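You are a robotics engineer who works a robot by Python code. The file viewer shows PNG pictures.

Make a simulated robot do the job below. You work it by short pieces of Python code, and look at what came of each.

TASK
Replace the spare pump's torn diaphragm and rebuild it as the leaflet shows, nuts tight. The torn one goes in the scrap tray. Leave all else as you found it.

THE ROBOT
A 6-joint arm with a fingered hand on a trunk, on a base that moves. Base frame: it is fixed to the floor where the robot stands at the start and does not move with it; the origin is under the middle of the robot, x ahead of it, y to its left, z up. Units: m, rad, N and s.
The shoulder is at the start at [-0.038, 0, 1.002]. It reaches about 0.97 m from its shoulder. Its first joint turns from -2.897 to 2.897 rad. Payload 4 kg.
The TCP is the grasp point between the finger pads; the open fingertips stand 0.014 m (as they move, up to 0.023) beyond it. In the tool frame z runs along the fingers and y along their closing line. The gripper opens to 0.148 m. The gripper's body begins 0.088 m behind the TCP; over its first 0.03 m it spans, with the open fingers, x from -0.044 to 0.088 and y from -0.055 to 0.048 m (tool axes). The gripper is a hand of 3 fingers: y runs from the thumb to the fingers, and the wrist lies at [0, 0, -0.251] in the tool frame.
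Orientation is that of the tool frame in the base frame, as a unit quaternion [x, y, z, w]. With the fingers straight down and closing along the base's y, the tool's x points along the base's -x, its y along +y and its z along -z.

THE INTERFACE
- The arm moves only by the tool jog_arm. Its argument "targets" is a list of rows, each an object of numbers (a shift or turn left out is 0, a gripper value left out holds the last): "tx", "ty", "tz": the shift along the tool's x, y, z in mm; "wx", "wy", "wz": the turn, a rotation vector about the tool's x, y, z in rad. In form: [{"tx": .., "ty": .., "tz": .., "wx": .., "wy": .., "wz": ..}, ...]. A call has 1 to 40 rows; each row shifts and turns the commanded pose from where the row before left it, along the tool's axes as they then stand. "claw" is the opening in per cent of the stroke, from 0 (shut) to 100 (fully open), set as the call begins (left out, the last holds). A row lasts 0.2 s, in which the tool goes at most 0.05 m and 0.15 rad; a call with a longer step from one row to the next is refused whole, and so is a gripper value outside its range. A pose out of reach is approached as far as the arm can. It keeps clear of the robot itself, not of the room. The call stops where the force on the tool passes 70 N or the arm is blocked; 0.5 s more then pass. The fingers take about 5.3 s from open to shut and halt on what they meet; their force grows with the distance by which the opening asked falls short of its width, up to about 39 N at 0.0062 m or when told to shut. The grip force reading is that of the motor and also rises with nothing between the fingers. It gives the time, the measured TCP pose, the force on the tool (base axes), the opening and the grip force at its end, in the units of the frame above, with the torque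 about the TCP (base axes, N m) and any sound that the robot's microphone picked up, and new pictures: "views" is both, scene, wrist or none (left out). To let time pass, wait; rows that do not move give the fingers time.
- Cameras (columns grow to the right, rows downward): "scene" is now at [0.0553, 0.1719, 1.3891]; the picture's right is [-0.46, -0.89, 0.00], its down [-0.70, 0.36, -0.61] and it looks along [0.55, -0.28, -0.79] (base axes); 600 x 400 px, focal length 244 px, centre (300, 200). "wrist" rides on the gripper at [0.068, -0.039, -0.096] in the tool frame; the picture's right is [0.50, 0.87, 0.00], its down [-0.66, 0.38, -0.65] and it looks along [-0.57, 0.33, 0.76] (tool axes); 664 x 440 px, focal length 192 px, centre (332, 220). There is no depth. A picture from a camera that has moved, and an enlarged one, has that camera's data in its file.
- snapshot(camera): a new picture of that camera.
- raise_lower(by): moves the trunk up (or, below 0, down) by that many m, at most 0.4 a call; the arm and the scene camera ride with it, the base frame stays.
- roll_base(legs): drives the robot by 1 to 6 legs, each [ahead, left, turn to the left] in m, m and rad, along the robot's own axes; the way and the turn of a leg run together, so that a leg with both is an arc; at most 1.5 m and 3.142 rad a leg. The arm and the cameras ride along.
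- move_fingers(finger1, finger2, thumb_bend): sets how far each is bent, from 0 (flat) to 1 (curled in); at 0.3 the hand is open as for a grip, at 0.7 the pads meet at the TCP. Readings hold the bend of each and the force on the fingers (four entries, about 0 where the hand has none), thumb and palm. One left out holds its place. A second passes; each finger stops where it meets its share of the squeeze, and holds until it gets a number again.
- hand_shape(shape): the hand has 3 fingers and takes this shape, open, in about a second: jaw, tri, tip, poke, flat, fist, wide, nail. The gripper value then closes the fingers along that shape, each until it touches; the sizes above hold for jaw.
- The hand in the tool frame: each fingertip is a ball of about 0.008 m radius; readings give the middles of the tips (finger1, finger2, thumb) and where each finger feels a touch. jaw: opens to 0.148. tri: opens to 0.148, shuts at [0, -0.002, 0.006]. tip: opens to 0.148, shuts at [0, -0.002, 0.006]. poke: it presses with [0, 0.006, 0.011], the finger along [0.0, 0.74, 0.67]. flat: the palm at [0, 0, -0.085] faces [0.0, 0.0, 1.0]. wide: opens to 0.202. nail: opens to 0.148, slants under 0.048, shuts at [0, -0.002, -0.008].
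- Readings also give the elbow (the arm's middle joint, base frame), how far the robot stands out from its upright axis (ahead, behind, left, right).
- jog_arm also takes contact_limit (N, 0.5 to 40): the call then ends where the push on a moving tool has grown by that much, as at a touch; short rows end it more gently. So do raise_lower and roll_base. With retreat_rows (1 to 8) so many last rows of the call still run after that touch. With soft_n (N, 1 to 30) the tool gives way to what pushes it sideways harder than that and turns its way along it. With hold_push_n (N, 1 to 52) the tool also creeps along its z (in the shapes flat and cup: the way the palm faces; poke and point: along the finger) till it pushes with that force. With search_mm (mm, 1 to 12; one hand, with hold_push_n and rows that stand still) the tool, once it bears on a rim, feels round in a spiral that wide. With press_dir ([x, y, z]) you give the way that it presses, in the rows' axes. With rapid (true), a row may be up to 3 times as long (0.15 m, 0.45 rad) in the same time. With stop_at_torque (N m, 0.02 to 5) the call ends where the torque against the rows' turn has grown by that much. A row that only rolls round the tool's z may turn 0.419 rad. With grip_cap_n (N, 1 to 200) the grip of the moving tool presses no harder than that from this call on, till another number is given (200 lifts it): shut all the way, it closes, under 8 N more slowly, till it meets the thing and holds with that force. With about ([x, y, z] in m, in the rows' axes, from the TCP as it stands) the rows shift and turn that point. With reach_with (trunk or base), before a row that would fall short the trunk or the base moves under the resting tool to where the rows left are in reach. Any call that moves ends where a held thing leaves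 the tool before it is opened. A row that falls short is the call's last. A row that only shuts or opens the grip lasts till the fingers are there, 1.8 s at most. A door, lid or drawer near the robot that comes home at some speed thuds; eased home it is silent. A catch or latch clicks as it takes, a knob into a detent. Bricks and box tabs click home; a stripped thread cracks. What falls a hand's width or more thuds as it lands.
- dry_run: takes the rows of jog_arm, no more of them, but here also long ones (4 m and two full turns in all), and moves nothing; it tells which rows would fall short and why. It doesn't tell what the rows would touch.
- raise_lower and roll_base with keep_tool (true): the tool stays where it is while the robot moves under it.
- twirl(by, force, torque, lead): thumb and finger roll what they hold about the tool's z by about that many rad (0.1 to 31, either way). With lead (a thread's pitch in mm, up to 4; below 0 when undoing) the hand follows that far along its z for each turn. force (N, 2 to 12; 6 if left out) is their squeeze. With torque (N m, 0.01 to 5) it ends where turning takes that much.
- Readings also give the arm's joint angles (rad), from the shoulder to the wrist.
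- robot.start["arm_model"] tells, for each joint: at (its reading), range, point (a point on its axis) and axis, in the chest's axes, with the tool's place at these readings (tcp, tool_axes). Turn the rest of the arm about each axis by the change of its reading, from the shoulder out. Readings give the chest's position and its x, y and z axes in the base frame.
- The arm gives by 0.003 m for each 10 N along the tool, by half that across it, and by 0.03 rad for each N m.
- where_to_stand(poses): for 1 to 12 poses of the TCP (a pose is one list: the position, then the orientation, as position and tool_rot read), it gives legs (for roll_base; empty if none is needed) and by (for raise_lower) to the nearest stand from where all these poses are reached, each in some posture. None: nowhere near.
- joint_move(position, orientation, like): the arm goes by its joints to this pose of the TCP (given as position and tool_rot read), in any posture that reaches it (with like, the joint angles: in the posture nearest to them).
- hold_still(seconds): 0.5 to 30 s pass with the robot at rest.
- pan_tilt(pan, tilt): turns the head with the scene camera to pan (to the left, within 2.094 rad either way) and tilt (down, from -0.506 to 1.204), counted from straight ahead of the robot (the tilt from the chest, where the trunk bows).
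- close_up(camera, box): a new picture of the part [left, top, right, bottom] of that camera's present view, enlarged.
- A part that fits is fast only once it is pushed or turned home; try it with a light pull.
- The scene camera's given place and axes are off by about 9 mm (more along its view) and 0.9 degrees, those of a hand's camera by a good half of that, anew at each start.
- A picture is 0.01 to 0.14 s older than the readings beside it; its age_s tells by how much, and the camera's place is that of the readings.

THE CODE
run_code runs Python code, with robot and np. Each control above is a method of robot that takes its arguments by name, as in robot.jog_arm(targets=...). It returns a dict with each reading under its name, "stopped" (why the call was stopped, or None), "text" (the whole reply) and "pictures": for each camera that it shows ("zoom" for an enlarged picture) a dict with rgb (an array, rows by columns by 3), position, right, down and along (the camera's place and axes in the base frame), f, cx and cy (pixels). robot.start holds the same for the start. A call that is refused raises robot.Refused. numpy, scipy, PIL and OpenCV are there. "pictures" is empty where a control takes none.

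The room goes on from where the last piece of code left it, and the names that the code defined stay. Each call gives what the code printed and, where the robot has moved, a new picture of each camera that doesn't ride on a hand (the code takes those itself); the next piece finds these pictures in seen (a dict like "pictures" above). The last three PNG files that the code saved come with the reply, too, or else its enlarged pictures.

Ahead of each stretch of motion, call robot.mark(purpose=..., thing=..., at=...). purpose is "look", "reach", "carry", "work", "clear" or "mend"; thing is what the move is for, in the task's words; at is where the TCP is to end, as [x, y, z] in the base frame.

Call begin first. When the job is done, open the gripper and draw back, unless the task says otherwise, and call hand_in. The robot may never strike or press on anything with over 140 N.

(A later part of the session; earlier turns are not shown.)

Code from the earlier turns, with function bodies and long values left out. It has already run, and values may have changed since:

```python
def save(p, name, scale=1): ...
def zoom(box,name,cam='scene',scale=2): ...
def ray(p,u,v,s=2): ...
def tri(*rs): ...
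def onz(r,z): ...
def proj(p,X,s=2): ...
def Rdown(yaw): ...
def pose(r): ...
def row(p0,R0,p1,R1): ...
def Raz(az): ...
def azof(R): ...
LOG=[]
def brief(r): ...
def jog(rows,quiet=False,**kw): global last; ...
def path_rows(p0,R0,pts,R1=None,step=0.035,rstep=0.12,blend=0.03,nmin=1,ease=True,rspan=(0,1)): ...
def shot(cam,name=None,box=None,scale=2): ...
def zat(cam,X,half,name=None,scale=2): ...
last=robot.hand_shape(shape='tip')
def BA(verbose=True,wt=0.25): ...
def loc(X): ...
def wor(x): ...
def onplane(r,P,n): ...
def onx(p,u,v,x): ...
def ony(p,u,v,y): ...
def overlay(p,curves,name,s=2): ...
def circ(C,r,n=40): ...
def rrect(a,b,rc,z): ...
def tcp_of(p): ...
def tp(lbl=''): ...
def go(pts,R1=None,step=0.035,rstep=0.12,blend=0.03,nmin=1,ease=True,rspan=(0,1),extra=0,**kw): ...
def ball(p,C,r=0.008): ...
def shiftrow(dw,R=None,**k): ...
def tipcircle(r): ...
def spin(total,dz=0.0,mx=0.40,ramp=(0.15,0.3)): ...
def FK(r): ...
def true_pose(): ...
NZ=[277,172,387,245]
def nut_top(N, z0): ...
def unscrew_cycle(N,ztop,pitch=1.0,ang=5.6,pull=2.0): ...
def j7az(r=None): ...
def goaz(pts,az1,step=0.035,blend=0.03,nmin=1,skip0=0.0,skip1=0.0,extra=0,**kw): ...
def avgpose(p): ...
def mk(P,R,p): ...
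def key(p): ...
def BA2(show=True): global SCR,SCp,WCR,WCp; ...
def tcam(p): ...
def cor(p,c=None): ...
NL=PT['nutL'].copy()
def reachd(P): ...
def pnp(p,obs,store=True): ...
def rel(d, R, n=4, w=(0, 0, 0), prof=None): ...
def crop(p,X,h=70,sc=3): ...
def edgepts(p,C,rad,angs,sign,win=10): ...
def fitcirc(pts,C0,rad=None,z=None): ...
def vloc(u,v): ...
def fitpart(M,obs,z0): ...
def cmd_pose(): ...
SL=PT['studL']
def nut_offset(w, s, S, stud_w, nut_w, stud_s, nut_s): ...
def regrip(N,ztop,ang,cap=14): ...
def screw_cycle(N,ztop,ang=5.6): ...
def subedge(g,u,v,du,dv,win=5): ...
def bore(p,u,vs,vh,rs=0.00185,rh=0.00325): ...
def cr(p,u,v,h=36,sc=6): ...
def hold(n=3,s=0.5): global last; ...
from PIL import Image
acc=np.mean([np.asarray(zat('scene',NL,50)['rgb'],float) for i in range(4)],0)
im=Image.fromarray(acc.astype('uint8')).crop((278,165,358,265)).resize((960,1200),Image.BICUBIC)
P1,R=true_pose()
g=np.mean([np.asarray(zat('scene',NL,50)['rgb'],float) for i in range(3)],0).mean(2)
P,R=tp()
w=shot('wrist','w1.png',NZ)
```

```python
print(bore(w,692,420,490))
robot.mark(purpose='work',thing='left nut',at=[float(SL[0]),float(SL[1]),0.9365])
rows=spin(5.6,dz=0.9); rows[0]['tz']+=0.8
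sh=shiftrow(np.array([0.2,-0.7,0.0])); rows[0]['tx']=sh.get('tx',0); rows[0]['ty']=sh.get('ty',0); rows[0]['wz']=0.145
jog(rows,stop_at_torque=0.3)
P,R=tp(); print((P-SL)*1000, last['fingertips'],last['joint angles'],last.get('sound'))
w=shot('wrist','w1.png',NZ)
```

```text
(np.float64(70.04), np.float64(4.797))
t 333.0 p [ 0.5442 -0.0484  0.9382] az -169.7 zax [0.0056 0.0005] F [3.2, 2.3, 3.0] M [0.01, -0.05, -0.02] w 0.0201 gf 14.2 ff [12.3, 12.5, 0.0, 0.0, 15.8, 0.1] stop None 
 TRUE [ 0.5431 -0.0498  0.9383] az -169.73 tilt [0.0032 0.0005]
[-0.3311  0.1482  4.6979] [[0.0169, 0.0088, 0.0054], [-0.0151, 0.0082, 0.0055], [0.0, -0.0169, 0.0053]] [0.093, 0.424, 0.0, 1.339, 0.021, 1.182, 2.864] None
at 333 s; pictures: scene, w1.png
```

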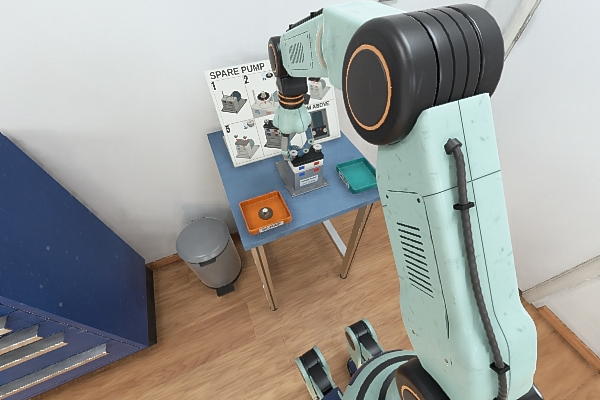

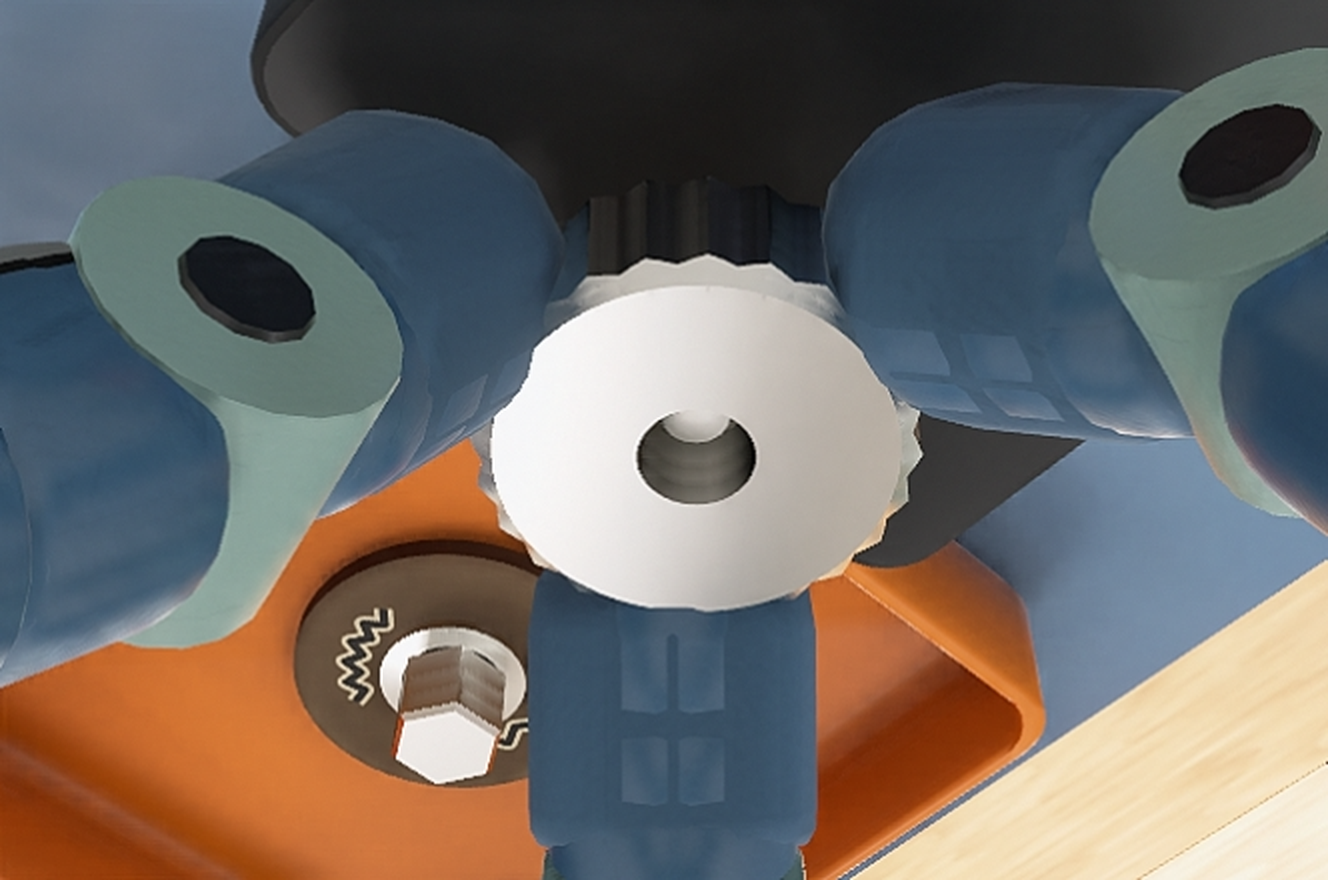

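```python
b=bore(w,696,442,504); print(b)
if b[1]<4.3:
    ztop=0.9376
    for i in range(3):
        r=screw_cycle(SL,ztop); ztop-=0.00089
        if r['stopped']: break
    w=shot('wrist','w1.png',NZ); s=zat('scene',NL,50,'s1.png')
```

```text
(np.float64(62.02), np.float64(3.974))
 open: err [ 1.3 -1.3 -0.4] ff [0.0, 0.1, 0.0, 0.0, 0.1, 0.0] None
 turned: t 342.4 [ 0.5435 -0.0499  0.9385] az -170 F [0.2, -0.9, -0.1] M [-0.03, -0.01, 0.01] w 0.019 ff [11.6, 13.6, 0.1, 0.0, 12.9, 0.0] None None
 open: err [-0.2 -0.1  0.6] ff [0.0, 0.0, 0.1, 0.0, 0.0, 0.0] None
 turned: t 352.0 [ 0.544  -0.0488  0.9373] az -170 F [2.0, 1.8, 0.1] M [0.06, -0.05, 0.02] w 0.02 ff [13.1, 13.2, 0.1, 0.0, 12.4, 0.0] None None
 open: err [ 0.8  0.4 -0.6] ff [0.0, 0.1, 0.0, 0.0, 0.0, 0.0] None
 turned: t 362.7 [ 0.5439 -0.0507  0.9368] az -169 F [0.5, -0.8, -1.2] M [0.0, -0.04, 0.04] w 0.0195 ff [13.0, 12.8, 0.0, 0.0, 13.0, 0.1] None None
at 363 s; pictures: scene, w1.png, s1.png
```

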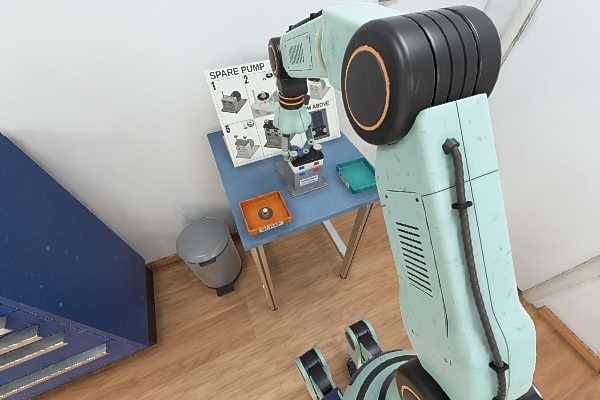

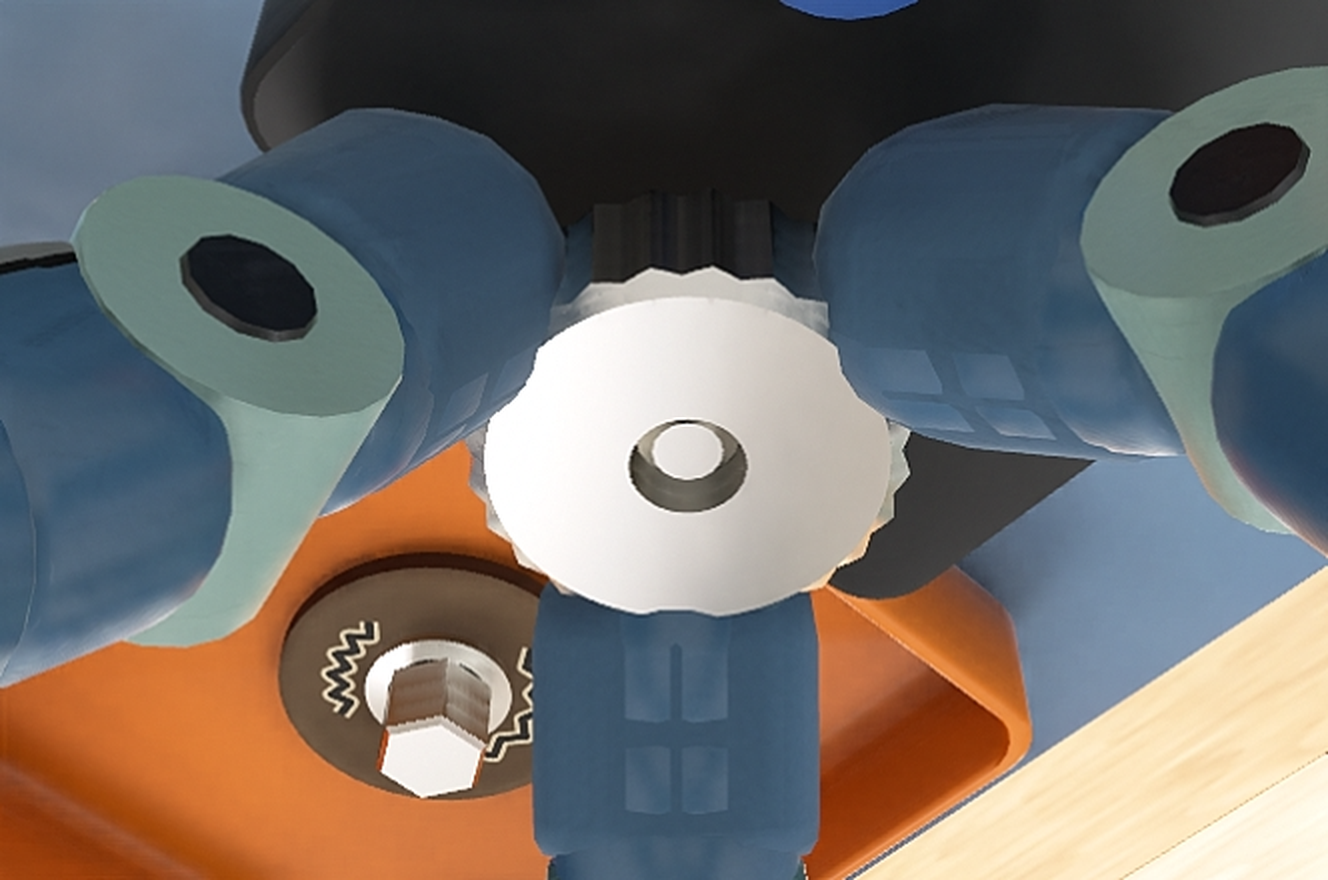

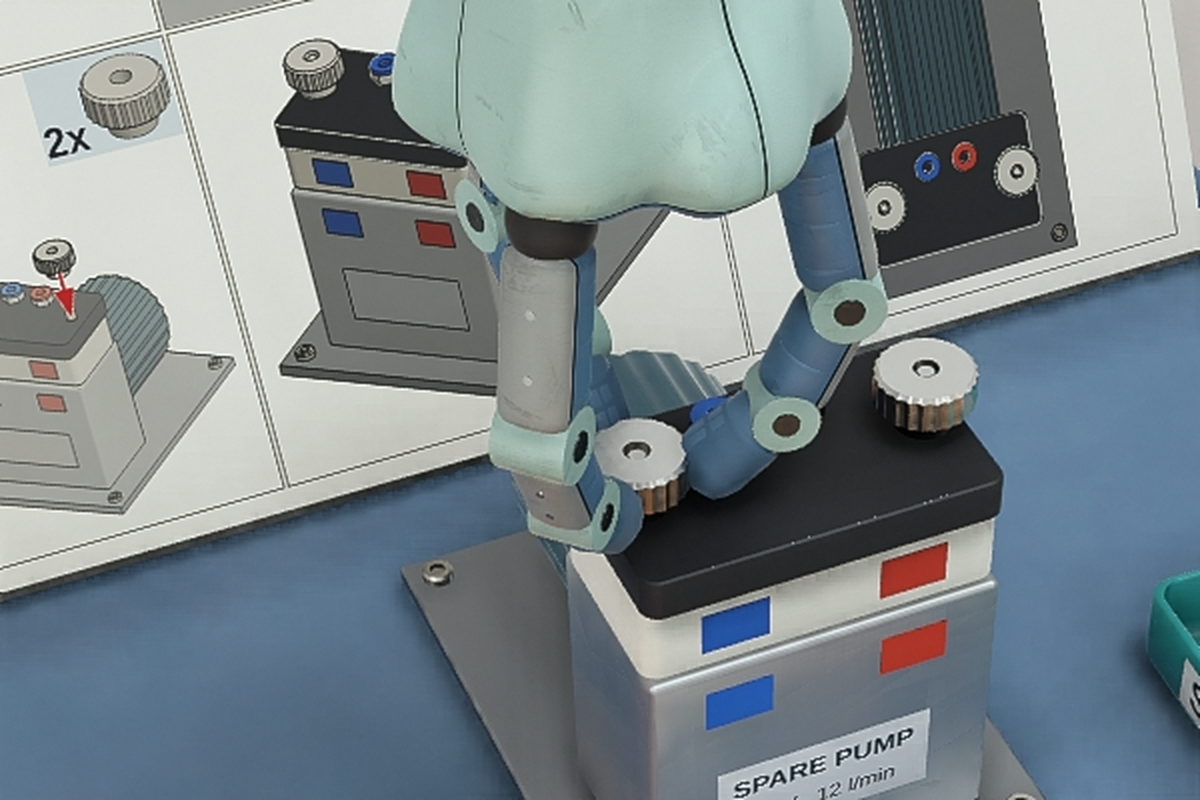

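```python
print(bore(w,688,480,512))
regrip(SL,0.9352,-5.6,cap=30)
print(last['finger forces'],last['moment'],last['joint angles']); tp()
r=jog(spin(4.4,dz=0.5),stop_at_torque=0.35); tp(); print(r['joint angles'],r.get('sound'))
w=shot('wrist','w1.png',NZ)
```

```text
(np.float64(32.2), np.float64(1.226))
 open: err [ 0.4 -0.2  0.8] ff [0.0, 0.0, 0.0, 0.1, 0.1, 0.0] None
[18.9, 18.7, 0.0, 0.0, 18.4, 0.1] [0.02, -0.01, 0.02] [0.093, 0.431, 0.0, 1.33, 0.019, 1.185, -2.74]
 TRUE [ 0.5451 -0.0497  0.9371] az 151.37 tilt [ 0.0001 -0.0006]
t 372.3 p [ 0.5418 -0.0494  0.9364] az -100.8 zax [-0.0044 -0.0036] F [-3.4, 3.5, -0.1] M [0.02, 0.07, 0.15] w 0.0208 gf 30.1 ff [28.9, 26.8, 0.1, 0.0, 29.0, 0.0] stop None 
 TRUE [ 0.5428 -0.0497  0.9363] az -100.85 tilt [-0.0037 -0.0027]
[0.089, 0.428, 0.0, 1.339, 0.016, 1.182, 1.667] None
at 372 s; pictures: scene, w1.png
```

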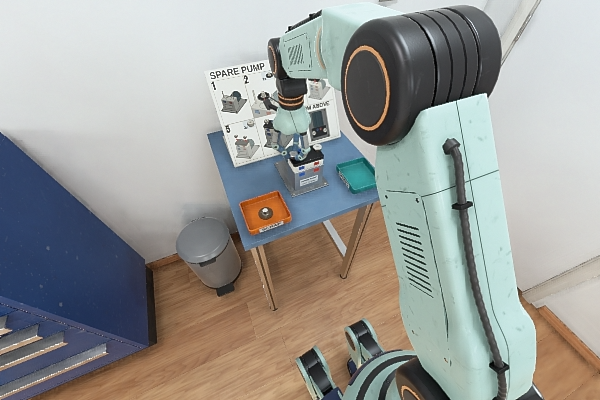

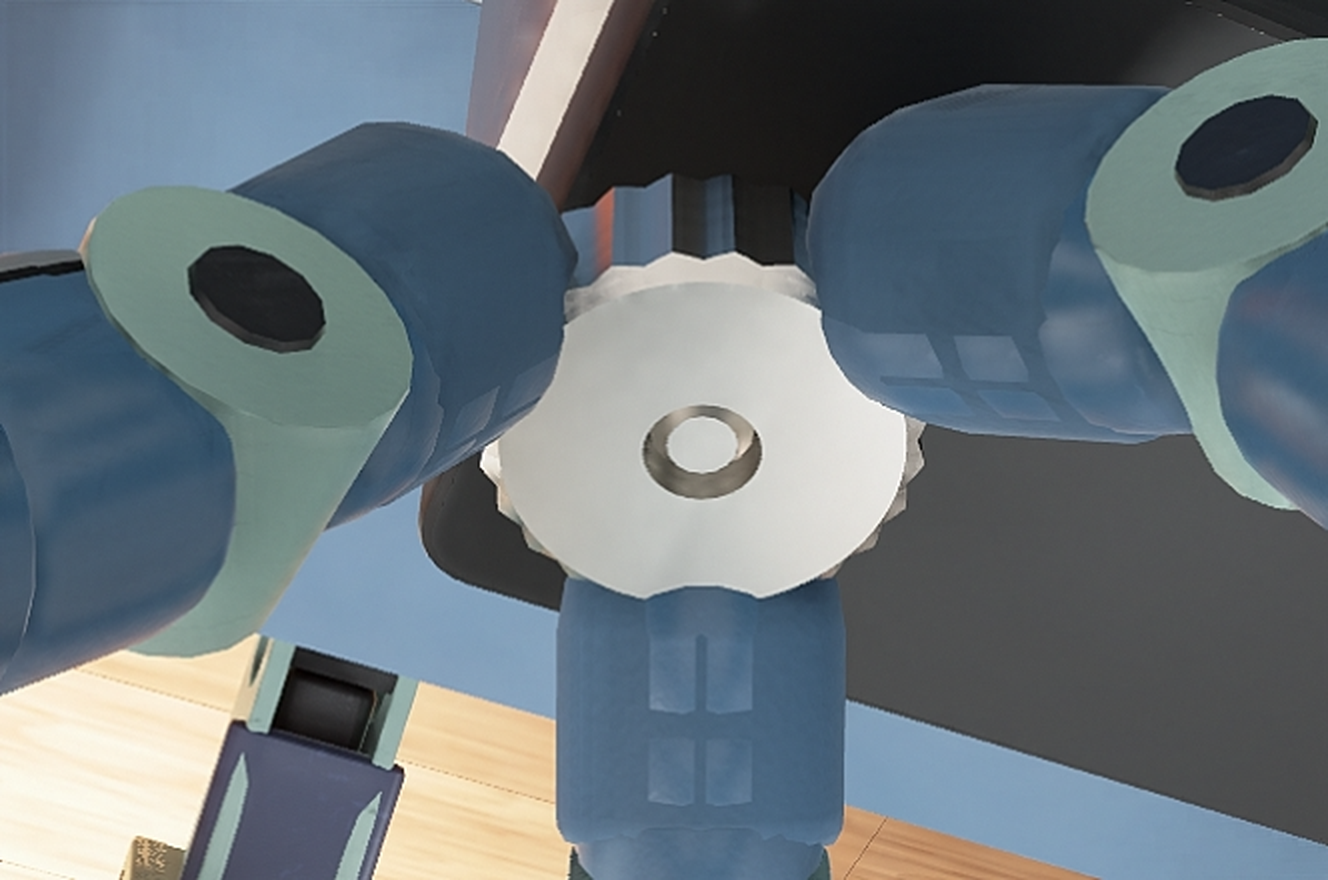

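```python
r=jog([dict(wz=0.09)]*8+[dict(wz=0.06)]*9,stop_at_torque=0.38); tp(); print(r['joint angles'],r.get('sound'),r['moment'])
print(r['text'][:900])
w=shot('wrist','w1.png',NZ)
for L in LOG:
    if L.get('moment') is not None and abs(L['moment'][2])>0.2: print(L['t'],L['moment'],L['joint angles'][-1],L['force'],L['stopped'] and L['stopped'][:50])
```

```text
t 378.0 p [ 0.5541 -0.0446  0.9423] az -173.2 zax [0.0211 0.0027] F [14.5, 4.3, 2.5] M [0.05, -0.16, 0.07] w 0.0002 gf 30.1 ff [0.0, 0.0, 0.0, 0.0, 0.1, 0.0] stop stopped in row 17: the held thing left the tool; the commanded pose is now the measured one 
 TRUE [ 0.5547 -0.0458  0.9422] az -173.17 tilt [0.0201 0.001 ]
[0.084, 0.436, 0.0, 1.304, 0.021, 1.185, 2.932] None [0.05, -0.16, 0.07]
t: 378.0
position: [0.5541, -0.0446, 0.9423]
tool_rot: [0.748, -0.664, 0.007, -0.008]
force: [14.5, 4.3, 2.5]
moment: [0.05, -0.16, 0.07]
grip_width: 0.0002
grip_force: 30.1
shape: tip
bend: [0.8, 0.75, 0.76]
finger forces: [0.0, 0.0, 0.0, 0.0, 0.1, 0.0]
fingertips: [[-0.0142, 0.0015, -0.007], [-0.0061, -0.0158, -0.0009], [-0.0002, -0.0004, 0.0016]]
joint angles: [0.084, 0.436, 0.0, 1.304, 0.021, 1.185, 2.932]
elbow: [0.214, -0.0173, 1.2822]
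joints allow a turn about the tool's z of: [0.0, -5.934]
trunk travel left (down, up): [-0.151, 0.166]
robot x, y, heading: [0.0016, 0.001, 0.0]
stands out: [0.621, 0.315, 0.357, 0.26]
chest position: [-0.0655, 0.0005, 1.0088]
chest axes: [[0.9804, -0.0004, -0.197], [0.0003, 1.0, -0.0004], [0.197, 0.0004, 0.9804]]
head pan, tilt: [-0.478, 0.909]
stopped in row 17: the held thing left the tool; the commanded pose is now the measured one
299.8 [0.05, 0.03, 0.23] 2.957 [0.5, 3.5, 0.4] None
309.1 [0.05, 0.03, 0.34] 0.894 [-3.9, 2.1, 1.0] None
311.6 [-0.02, 0.0, 0.47] 1.299 [-0.4, 0.2, 0.0] stopped in row 8: the torque grew by the amount as
at 378 s; pictures: scene, w1.png
```

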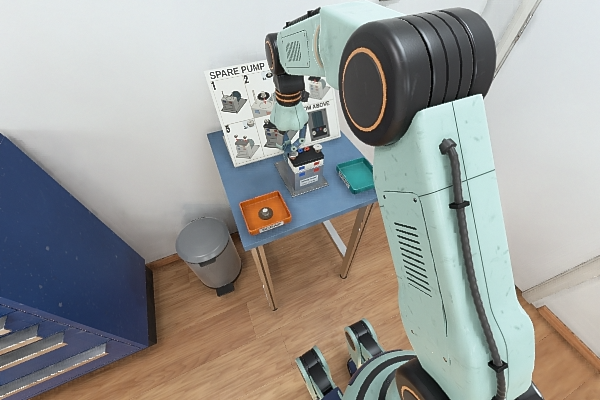

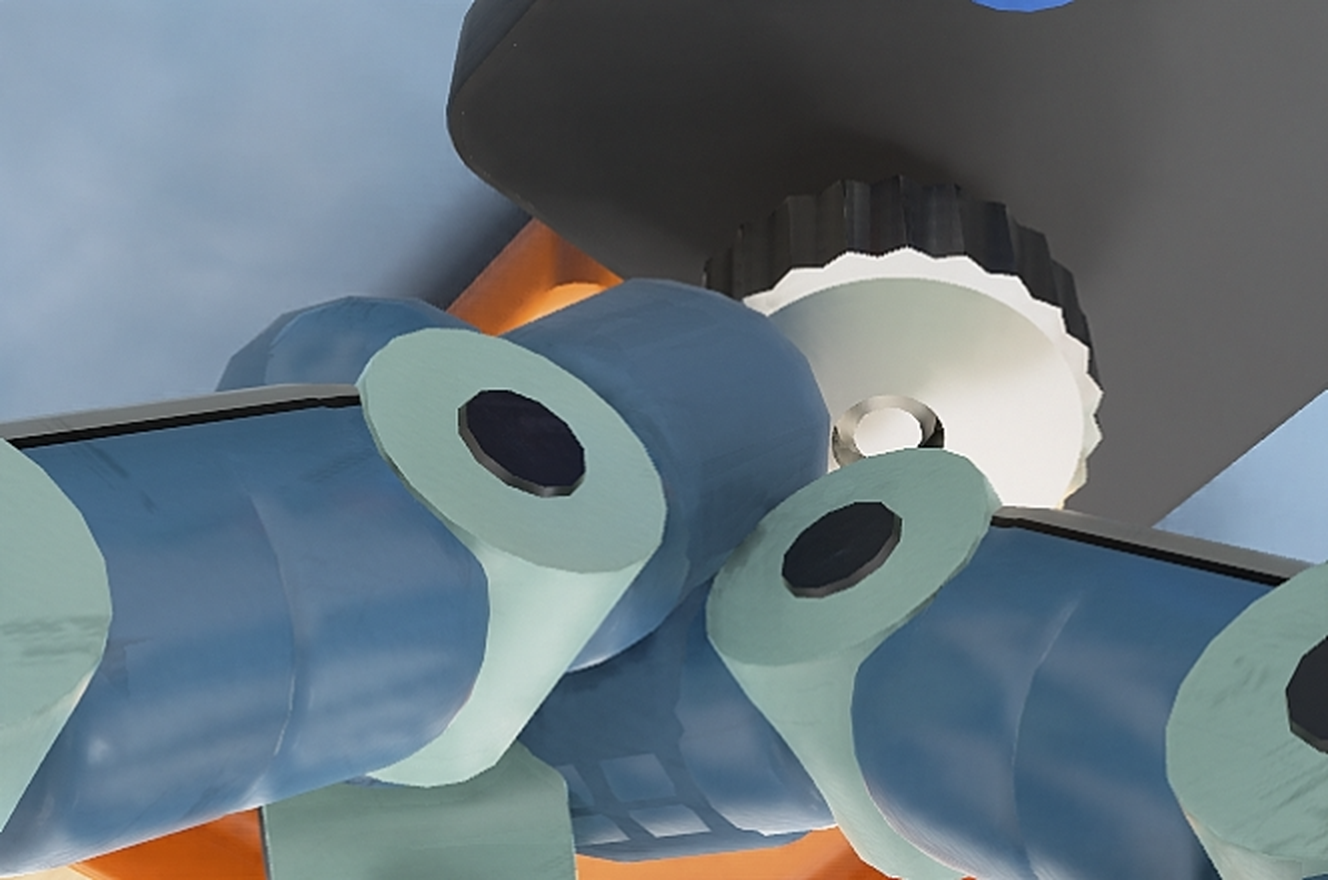

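```python
s=zat('scene',NL,50,'s1.png'); w=shot('wrist','w1.png')
r=robot.snapshot(camera='scene'); print(r['text'][:700])
for L in LOG[-45:]:
    if L.get('moment') is not None and L['t']>285: print(L['t'],L['position'],L['moment'],L['joint angles'][-1],L['force'],L['grip_force'],L['finger forces'],np.round(np.array(L['fingertips'])*1000,1).tolist())
```

```text
taken
286.7 [0.5389, -0.1262, 0.9357] [-0.05, 0.03, 0.03] 0.475 [-1.1, -2.0, 0.7] 24.2 [16.9, 20.3, 0.1, 0.1, 19.1, 0.0] [[15.1, 9.2, 4.8], [-13.2, 8.3, 6.2], [-0.5, -17.1, 5.4]]
290.4 [0.5387, -0.1261, 0.9357] [0.03, 0.04, -0.03] 1.311 [-0.4, -0.2, 0.4] 16.7 [14.4, 16.9, 0.1, 0.0, 17.0, 0.0] [[15.1, 9.2, 4.8], [-14.7, 7.7, 5.6], [-0.5, -17.1, 5.4]]
293.6 [0.5382, -0.1253, 0.9372] [0.04, 0.01, 0.09] 2.29 [-1.4, 0.5, 0.5] 23.7 [20.7, 21.7, 0.1, 0.0, 22.3, 0.0] [[14.7, 7.3, 5.2], [-14.0, 8.0, 5.5], [0.2, -17.6, 5.2]]
294.1 [0.5382, -0.1253, 0.9372] [0.03, 0.04, 0.09] 2.288 [-0.9, 0.6, 0.0] 23.8 [20.7, 21.8, 0.0, 0.1, 22.5, 0.0] [[14.7, 7.3, 5.2], [-14.0, 8.0, 5.5], [0.2, -17.6, 5.2]]
294.6 [0.5382, -0.1253, 0.9372] [0.03, 0.03, 0.09] 2.288 [-0.1, 1.1, 0.0] 23.9 [20.6, 21.8, 0.1, 0.0, 22.4, 0.0] [[14.7, 7.3, 5.2], [-14.0, 8.0, 5.5], [0.2, -17.6, 5.2]]
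295.1 [0.5382, -0.1253, 0.9372] [0.01, 0.02, 0.07] 2.288 [-1.3, 0.3, -0.3] 24.1 [20.5, 21.9, 0.0, 0.0, 22.4, 0.0] [[14.8, 8.7, 5.1], [-14.0, 8.0, 5.5], [0.2, -17.6, 5.2]]
295.6 [0.5383, -0.1253, 0.9372] [0.0, 0.0, 0.02] 2.288 [-0.6, 0.8, 1.1] 24.1 [20.6, 22.2, 0.0, 0.0, 22.2, 0.0] [[14.8, 8.7, 5.1], [-14.0, 8.0, 5.5], [0.2, -17.6, 5.2]]
298.4 [0.5385, -0.1252, 0.9373] [0.04, 0.02, 0.2] 2.885 [-0.6, 3.7, -0.1] 24.5 [19.8, 22.4, 0.0, 0.0, 22.6, 0.0] [[15.1, 7.7, 5.1], [-14.0, 8.0, 5.5], [0.1, -17.1, 6.2]]
299.3 [0.5386, -0.1251, 0.9373] [0.01, -0.02, 0.17] 2.957 [-0.1, 2.3, 1.0] 24.1 [20.2, 22.5, 0.0, 0.0, 21.9, 0.0] [[15.1, 7.7, 5.1], [-14.6, 9.4, 6.1], [0.1, -17.1, 6.2]]
299.8 [0.5386, -0.1251, 0.9373] [0.05, 0.03, 0.23] 2.957 [0.5, 3.5, 0.4] 23.9 [19.9, 23.0, 0.1, 0.1, 22.4, 0.1] [[15.1, 7.7, 5.1], [-14.6, 9.4, 6.1], [0.1, -17.1, 6.2]]
300.3 [0.5386, -0.1251, 0.9373] [0.05, -0.02, 0.19] 2.957 [0.3, 2.6, -0.3] 24.2 [20.0, 23.0, 0.0, 0.1, 22.3, 0.0] [[15.1, 7.7, 5.1], [-14.6, 9.4, 6.1], [0.1, -17.1, 6.2]]
304.0 [0.539, -0.1251, 0.9369] [0.0, 0.01, -0.01] 0.372 [-0.3, 0.0, 0.6] 0.1 [0.0, 0.0, 0.1, 0.0, 0.0, 0.0] [[24.2, 14.7, 5.3], [-24.8, 14.4, 5.8], [0.6, -27.3, 5.8]]
305.8 [0.5381, -0.1255, 0.9374] [0.01, 0.01, 0.01] 0.372 [-2.1, 0.9, -0.5] 30.4 [25.9, 25.7, 0.0, 0.0, 28.6, 0.0] [[14.7, 9.0, 5.1], [-13.8, 9.0, 5.5], [-0.1, -15.9, 4.3]]
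309.1 [0.538, -0.1253, 0.937] [0.05, 0.03, 0.34] 0.894 [-3.9, 2.1, 1.0] 30.0 [29.8, 30.6, 0.0, 0.0, 31.8, 0.0] [[15.1, 7.9, 5.1], [-12.6, 9.6, 4.5], [-0.1, -15.9, 4.3]]
311.6 [0.538, -0.1249, 0.9377] [-0.02, 0.0, 0.47] 1.299 [-0.4, 0.2, 0.0] 30.1 [31.3, 31.0, 0.0, 0.1, 29.1, 0.0] [[14.6, 9.9, 5.6], [-14.2, 10.1, 4.9], [-0.1, -15.9, 4.3]]
312.9 [0.538, -0.1251, 0.9377] [0.02, 0.0, -0.01] 1.312 [0.4, -0.2, 0.3] 0.0 [0.0, 0.1, 0.1, 0.0, 0.0, 0.1] [[23.3, 14.2, 5.9], [-24.4, 13.7, 5.7], [-0.2, -27.5, 5.9]]
320.3 [0.6001, -0.2824, 0.8343] [0.0, 0.02, 0.01] -2.709 [0.3, 0.7, -0.8] 0.1 [0.0, 0.1, 0.0, 0.0, 0.1, 0.0] [[23.3, 14.2, 5.9], [-22.4, 13.8, 6.0], [-0.2, -27.5, 5.9]]
321.5 [0.5966, -0.2828, 0.816] [-0.01, -0.04, -0.03] -2.712 [0.1, -0.6, -1.1] 0.2 [0.1, 0.0, 0.1, 0.0, 0.0, 0.0] [[23.3, 14.2, 5.9], [-22.4, 13.8, 6.0], [-0.2, -27.5, 5.9]]
322.5 [0.6008, -0.2814, 0.8176] [-0.02, -0.02, -0.01] -2.709 [0.1, 0.1, 0.2] 14.1 [4.1, 4.1, 0.0, 0.0, 3.8, 0.0] [[16.8, 8.8, 5.9], [-15.4, 8.9, 6.7], [-0.3, -17.9, 5.8]]
326.0 [0.5449, -0.0488, 0.9545] [0.0, -0.04, 0.01] -2.735 [-0.4, -0.1, -0.9] 14.0 [12.5, 12.6, 0.1, 0.0, 12.7, 0.0] [[15.7, 9.5, 5.4], [-13.9, 8.1, 4.8], [0.0, -16.8, 6.1]]
326.8 [0.5439, -0.0487, 0.9537] [0.01, -0.01, 0.0] -2.733 [0.6, -0.5, -0.5] 13.8 [12.6, 12.7, 0.1, 0.1, 12.8, 0.0] [[15.7, 9.5, 5.4], [-13.9, 8.1, 4.8], [0.0, -16.8, 6.1]]
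329.4 [0.5453, -0.0478, 0.9408] [-0.03, -0.02, 0.04] -2.733 [2.7, -1.2, -1.1] 14.0 [12.1, 11.9, 0.0, 0.1, 15.6, 0.0] [[16.8, 7.8, 5.5], [-14.3, 6.8, 4.8], [0.0, -16.8, 6.1]]
333.0 [0.5442, -0.0484, 0.9382] [0.01, -0.05, -0.02] 2.864 [3.2, 2.3, 3.0] 14.2 [12.3, 12.5, 0.0, 0.0, 15.8, 0.1] [[16.9, 8.8, 5.4], [-15.1, 8.2, 5.5], [0.0, -16.9, 5.3]]
337.8 [0.5431, -0.0482, 0.9401] [0.01, -0.01, 0.04] -2.74 [-0.3, -0.4, -0.1] 0.1 [0.0, 0.1, 0.0, 0.0, 0.1, 0.0] [[23.7, 13.3, 5.9], [-22.7, 14.0, 6.2], [-0.4, -26.7, 5.4]]
338.8 [0.5451, -0.0496, 0.9396] [-0.03, 0.02, -0.02] -2.737 [0.2, -0.7, -0.3] 9.7 [1.7, 1.1, 0.0, 0.0, 1.3, 0.1] [[15.9, 9.1, 7.4], [-17.2, 10.0, 7.2], [0.3, -18.7, 6.0]]
342.4 [0.5433, -0.0488, 0.9373] [-0.03, -0.01, 0.01] 2.862 [0.2, -0.9, -0.1] 13.9 [11.6, 13.6, 0.1, 0.0, 12.9, 0.0] [[15.6, 8.3, 5.1], [-15.3, 8.5, 5.9], [0.6, -17.3, 5.8]]
346.9 [0.5437, -0.049, 0.9371] [0.01, -0.04, -0.01] -2.742 [0.4, -0.3, 0.1] 0.1 [0.0, 0.0, 0.1, 0.0, 0.0, 0.0] [[24.1, 13.9, 5.7], [-23.6, 14.2, 6.3], [-0.1, -26.7, 5.8]]
348.4 [0.544, -0.0488, 0.9373] [-0.01, -0.03, 0.04] -2.738 [1.2, -0.3, 0.1] 9.7 [8.5, 8.5, 0.0, 0.0, 9.6, 0.1] [[16.0, 9.5, 6.9], [-15.8, 7.9, 6.1], [-0.3, -16.9, 6.8]]
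352.0 [0.5438, -0.0485, 0.9363] [0.06, -0.05, 0.02] 2.869 [2.0, 1.8, 0.1] 14.0 [13.1, 13.2, 0.1, 0.0, 12.4, 0.0] [[16.5, 9.0, 4.8], [-15.3, 8.8, 5.2], [-0.3, -16.9, 6.8]]
356.4 [0.5433, -0.0505, 0.9385] [-0.02, -0.02, 0.0] -2.745 [-0.7, 0.1, -0.2] 0.0 [0.0, 0.1, 0.0, 0.0, 0.0, 0.0] [[23.8, 14.4, 5.1], [-24.8, 14.1, 5.8], [1.1, -28.1, 6.2]]
358.7 [0.5436, -0.0503, 0.9386] [-0.01, 0.01, -0.03] -2.738 [1.0, -1.7, 1.3] 14.1 [11.7, 12.2, 0.0, 0.0, 13.7, 0.0] [[15.9, 8.6, 6.5], [-15.1, 8.9, 5.5], [0.1, -16.2, 6.0]]
362.7 [0.5437, -0.0493, 0.9365] [0.0, -0.04, 0.04] 2.855 [0.5, -0.8, -1.2] 13.8 [13.0, 12.8, 0.0, 0.0, 13.0, 0.1] [[14.8, 8.9, 4.6], [-16.1, 8.8, 6.5], [0.5, -17.2, 5.7]]
367.1 [0.5435, -0.0494, 0.9363] [-0.01, -0.02, 0.0] -2.74 [0.4, 0.0, -0.7] 0.0 [0.0, 0.0, 0.0, 0.1, 0.1, 0.0] [[24.1, 14.1, 5.5], [-24.0, 13.9, 5.3], [-0.4, -27.4, 5.9]]
369.3 [0.5463, -0.0488, 0.9372] [0.02, -0.01, 0.02] -2.74 [-1.0, -0.3, 0.4] 21.2 [18.9, 18.7, 0.0, 0.0, 18.4, 0.1] [[16.6, 9.3, 5.6], [-14.8, 8.4, 6.0], [0.7, -14.4, 4.6]]
372.3 [0.5418, -0.0494, 0.9364] [0.02, 0.07, 0.15] 1.667 [-3.4, 3.5, -0.1] 30.1 [28.9, 26.8, 0.1, 0.0, 29.0, 0.0] [[15.9, 8.5, 4.7], [-14.0, 9.7, 5.5], [0.4, -15.9, 4.6]]
378.0 [0.5541, -0.0446, 0.9423] [0.05, -0.16, 0.07] 2.932 [14.5, 4.3, 2.5] 30.1 [0.0, 0.0, 0.0, 0.0, 0.1, 0.0] [[-14.2, 1.5, -7.0], [-6.1, -15.8, -0.9], [-0.2, -0.4, 1.6]]
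at 378 s; pictures: s1.png, w1.png
```

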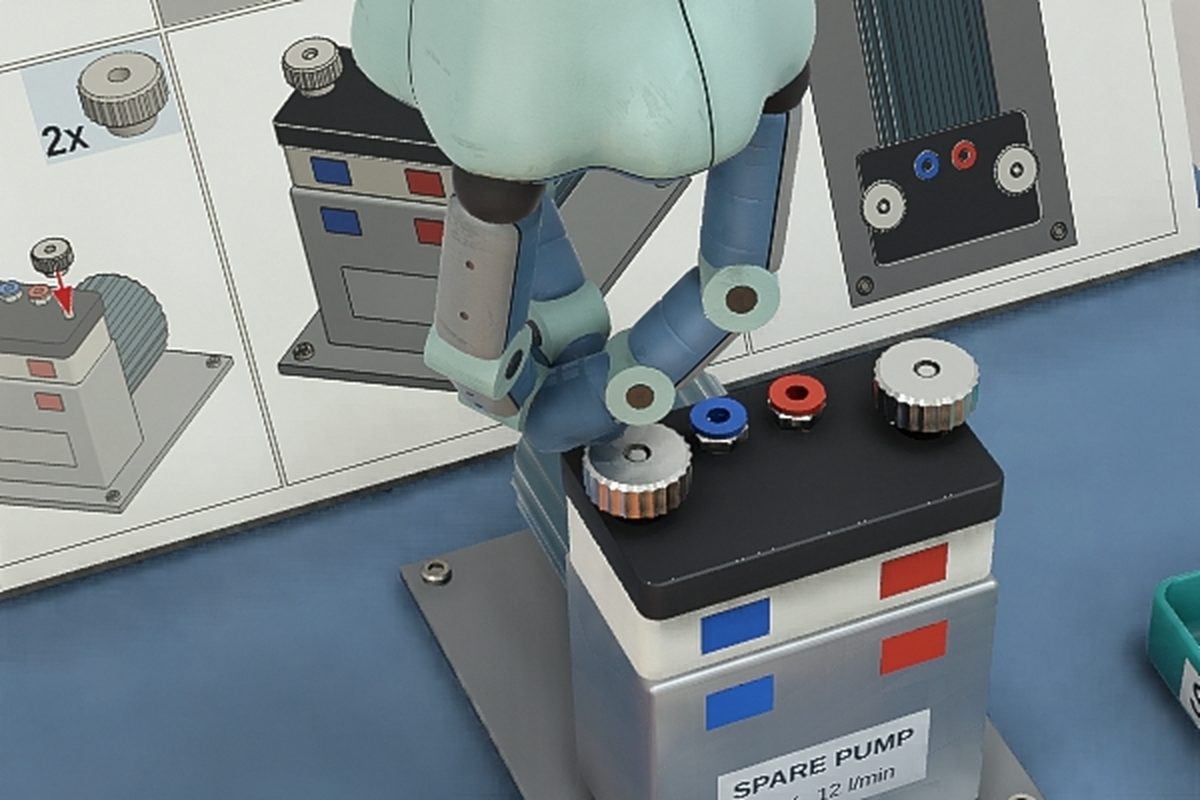

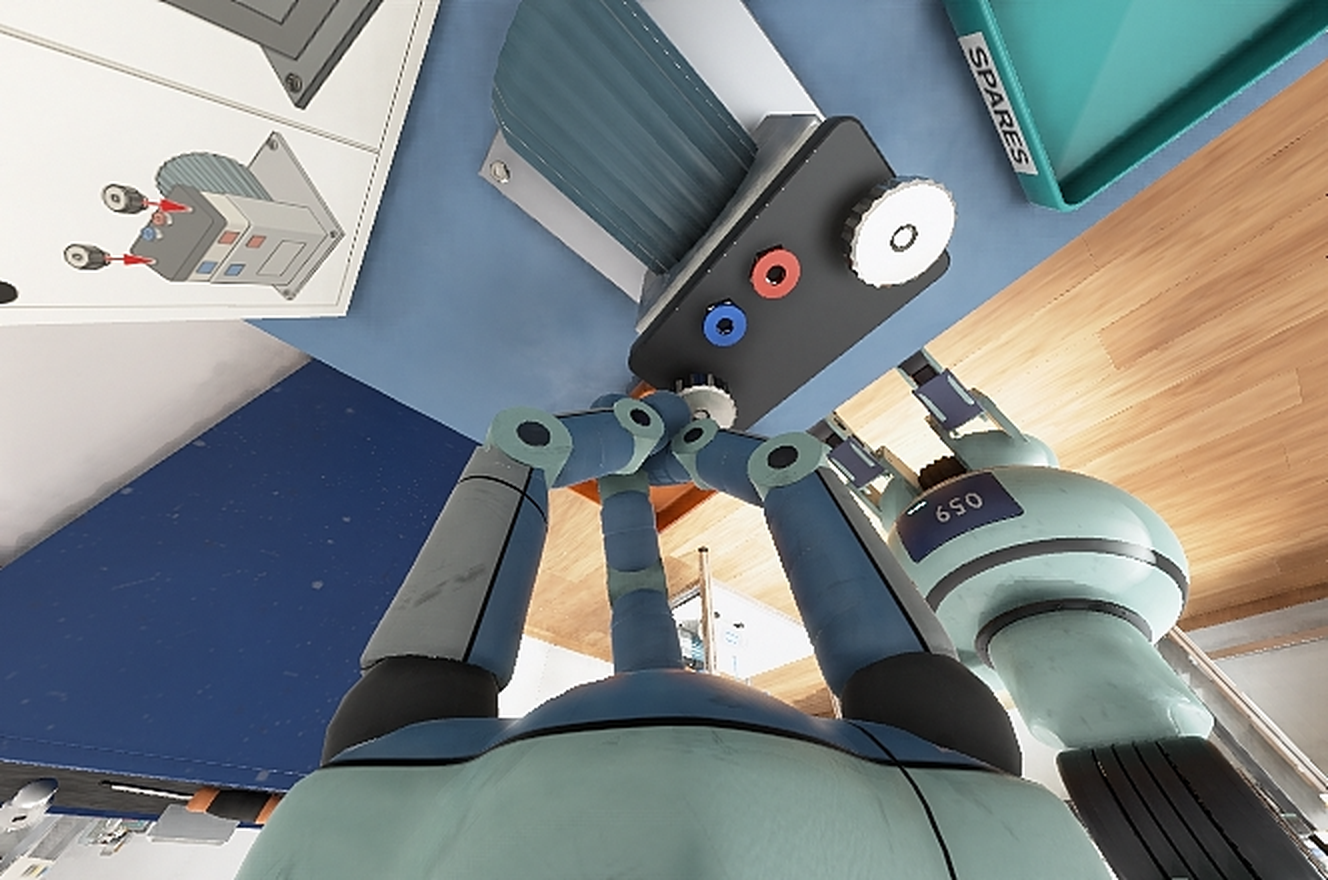

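```python
robot.mark(purpose='mend',thing='left nut',at=[float(SL[0]),float(SL[1]),0.9345])
P,R=true_pose()
r1=dict(tz=-6.0)
r2=shiftrow(np.array([-3.0,-1.2,3.5])); r2['wz']=-0.03
r3=shiftrow(np.array([-6.0,-2.4,0.5])); r3['wz']=-0.14
r=jog([r1,r2,r3]+spin(-2.13,mx=0.3)+[{}],claw=26)
P,R=tp(); print((P-SL)*1000,r['fingertips'],r['joint angles'])
w=shot('wrist','w1.png',[222,100,442,246])
```

```text
t 380.9 p [ 0.5399 -0.0514  0.9519] az -41.2 zax [0.0118 0.0031] F [0.7, -0.6, -0.7] M [0.01, 0.0, 0.01] w 0.0387 gf 0.0 ff [0.0, 0.1, 0.1, 0.1, 0.0, 0.0] stop None 
 TRUE [ 0.5406 -0.052   0.9508] az -41.12 tilt [0.012  0.0036]
[-2.9226 -2.0049 17.2101] [[0.0243, 0.014, 0.0065], [-0.0255, 0.0131, 0.0058], [-0.0001, -0.0269, 0.0054]] [0.099, 0.4, 0.0, 1.344, 0.026, 1.19, 0.611]
at 381 s; pictures: scene, w1.png
```

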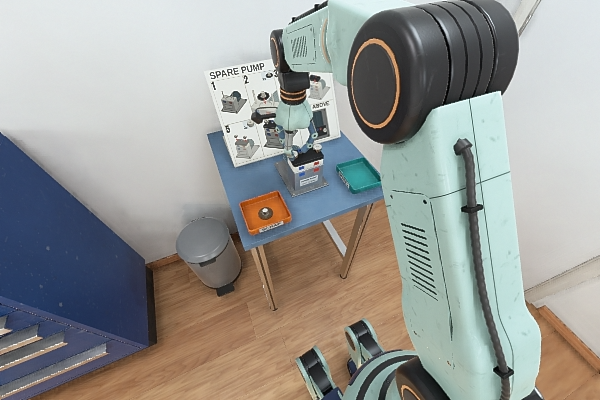

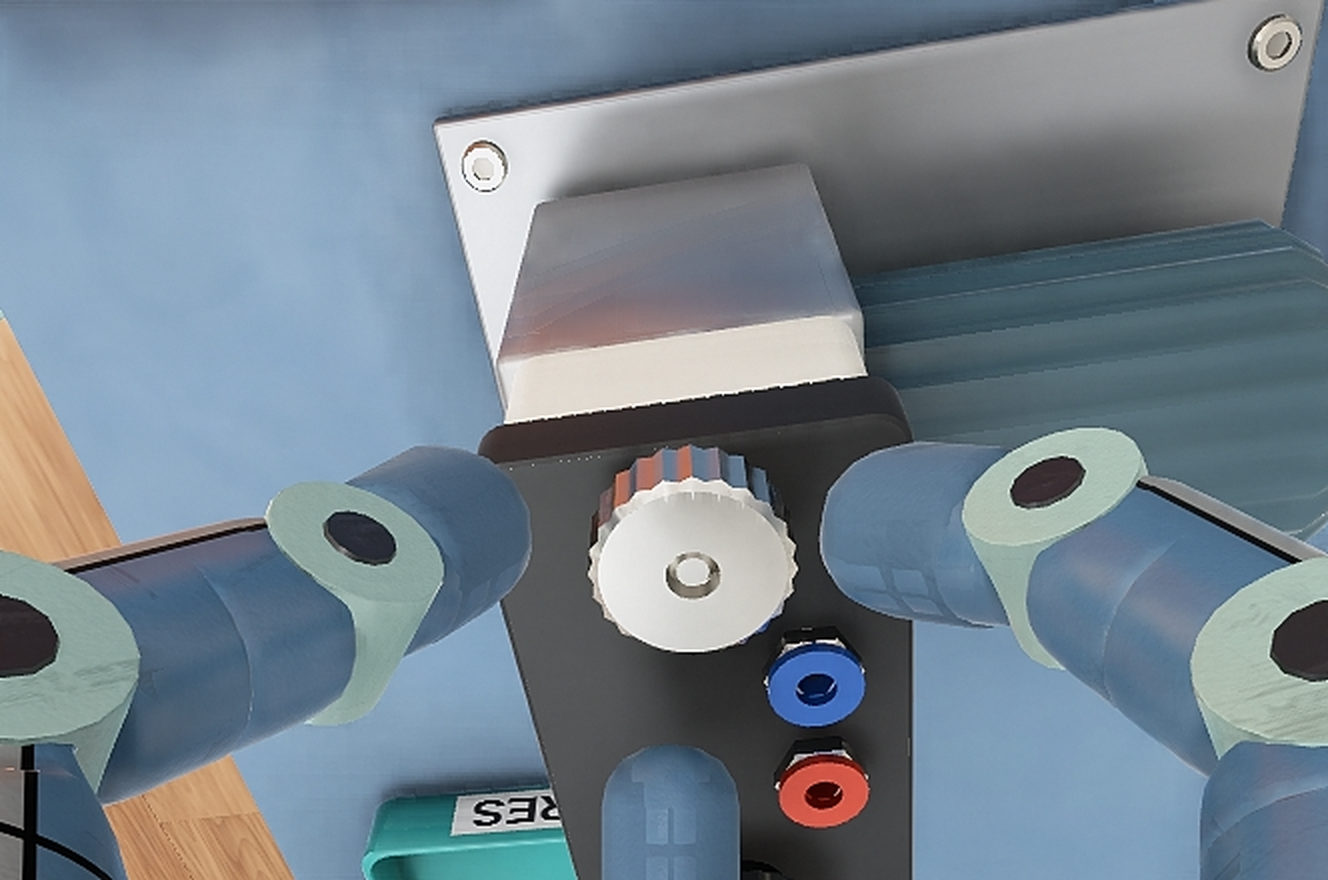

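```python
P,R=true_pose(); Tg=np.array([SL[0],SL[1],0.9347])
zt=R.apply([0,0,1]); wv=np.cross(zt,[0,0,-1.0])*0.9+np.array([0,0,-0.03])
r=jog(rel(Tg-P,R,4,wv)+[{}],contact_limit=4)
P,R=tp(); print((P-Tg)*1000)
w=shot('wrist','w1.png',NZ)
```

```text
t 382.3 p [ 0.5443 -0.0496  0.9337] az -43.0 zax [-0.0008  0.0018] F [-0.3, 0.6, -0.5] M [0.03, 0.03, -0.01] w 0.0387 gf 0.0 ff [0.0, 0.0, 0.0, 0.1, 0.0, 0.0] stop None 
 TRUE [ 0.5441 -0.0503  0.9339] az -43.06 tilt [-0.0006  0.0017]
[ 0.5892 -0.335  -0.776 ]
at 382 s; pictures: scene, w1.png
```

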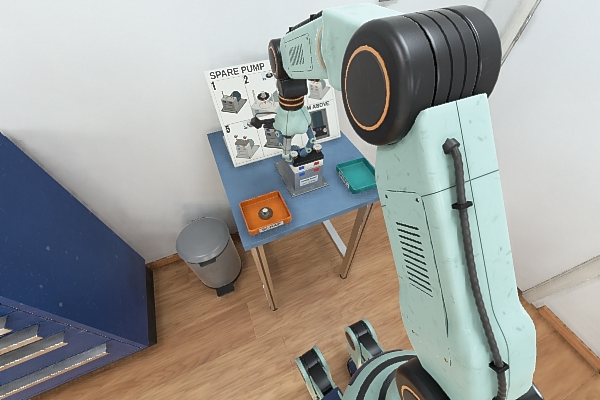

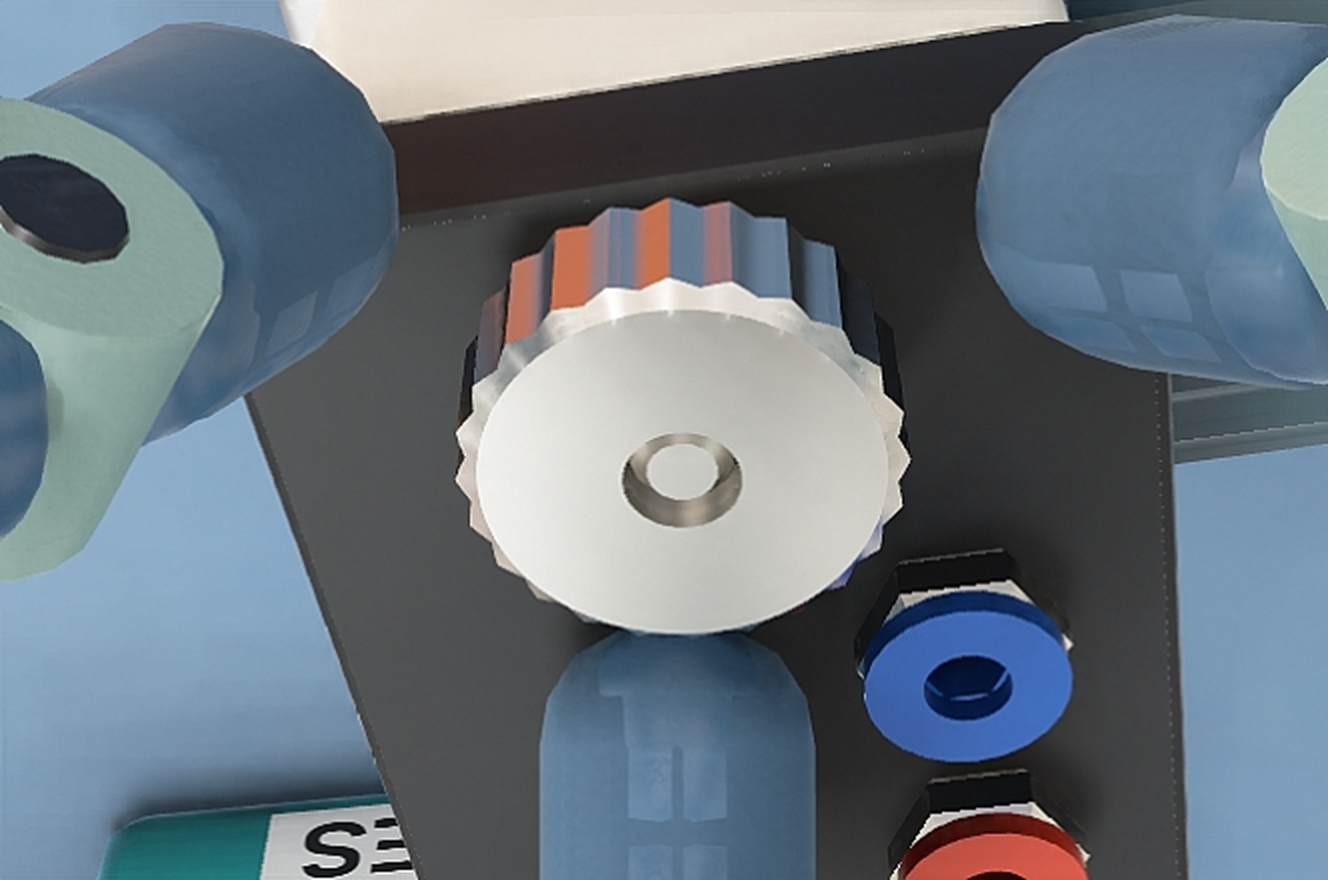

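```python
print(bore(w,682,500,527))
robot.mark(purpose='work',thing='left nut',at=[float(SL[0]),float(SL[1]),0.934])
r=jog([{}]*4,claw=0,grip_cap_n=30); tp(); print(r['fingertips'],r['joint angles'])
w0=shot('wrist','w0.png',NZ)
r=jog([dict(wz=0.05)]*12,stop_at_torque=0.46); tp(); print(r['fingertips'],r['joint angles'],r.get('sound'))
w1=shot('wrist','w1.png',NZ)
```

```text
(np.float64(27.81), np.float64(0.776))
t 384.1 p [ 0.5433 -0.0487  0.9321] az -43.0 zax [-0.0008  0.0018] F [-0.4, 0.8, -0.2] M [0.04, -0.02, 0.04] w 0.0213 gf 29.7 ff [26.4, 25.4, 0.0, 0.0, 27.3, 0.0] stop None 
 TRUE [ 0.5439 -0.0498  0.9331] az -42.99 tilt [-0.0006  0.0017]
[[0.0132, 0.0083, 0.0052], [-0.0158, 0.0093, 0.0053], [0.0007, -0.0161, 0.0055]] [0.093, 0.429, 0.0, 1.344, 0.021, 1.173, 0.651]
t 387.4 p [ 0.552  -0.0374  0.9333] az -76.9 zax [0.0079 0.0009] F [18.1, 19.4, 0.1] M [0.04, 0.0, 0.06] w 0.0169 gf 29.6 ff [21.7, 0.1, 0.1, 0.0, 0.0, 0.0] stop None 
 TRUE [ 0.5515 -0.0395  0.9333] az -76.92 tilt [0.0077 0.0012]
[[0.0067, 0.0025, 0.0014], [-0.0094, -0.0156, -0.0049], [-0.0006, -0.0062, 0.0]] [0.079, 0.435, 0.0, 1.332, 0.021, 1.169, 1.258] None
at 387 s; pictures: scene, w0.png, w1.png
```

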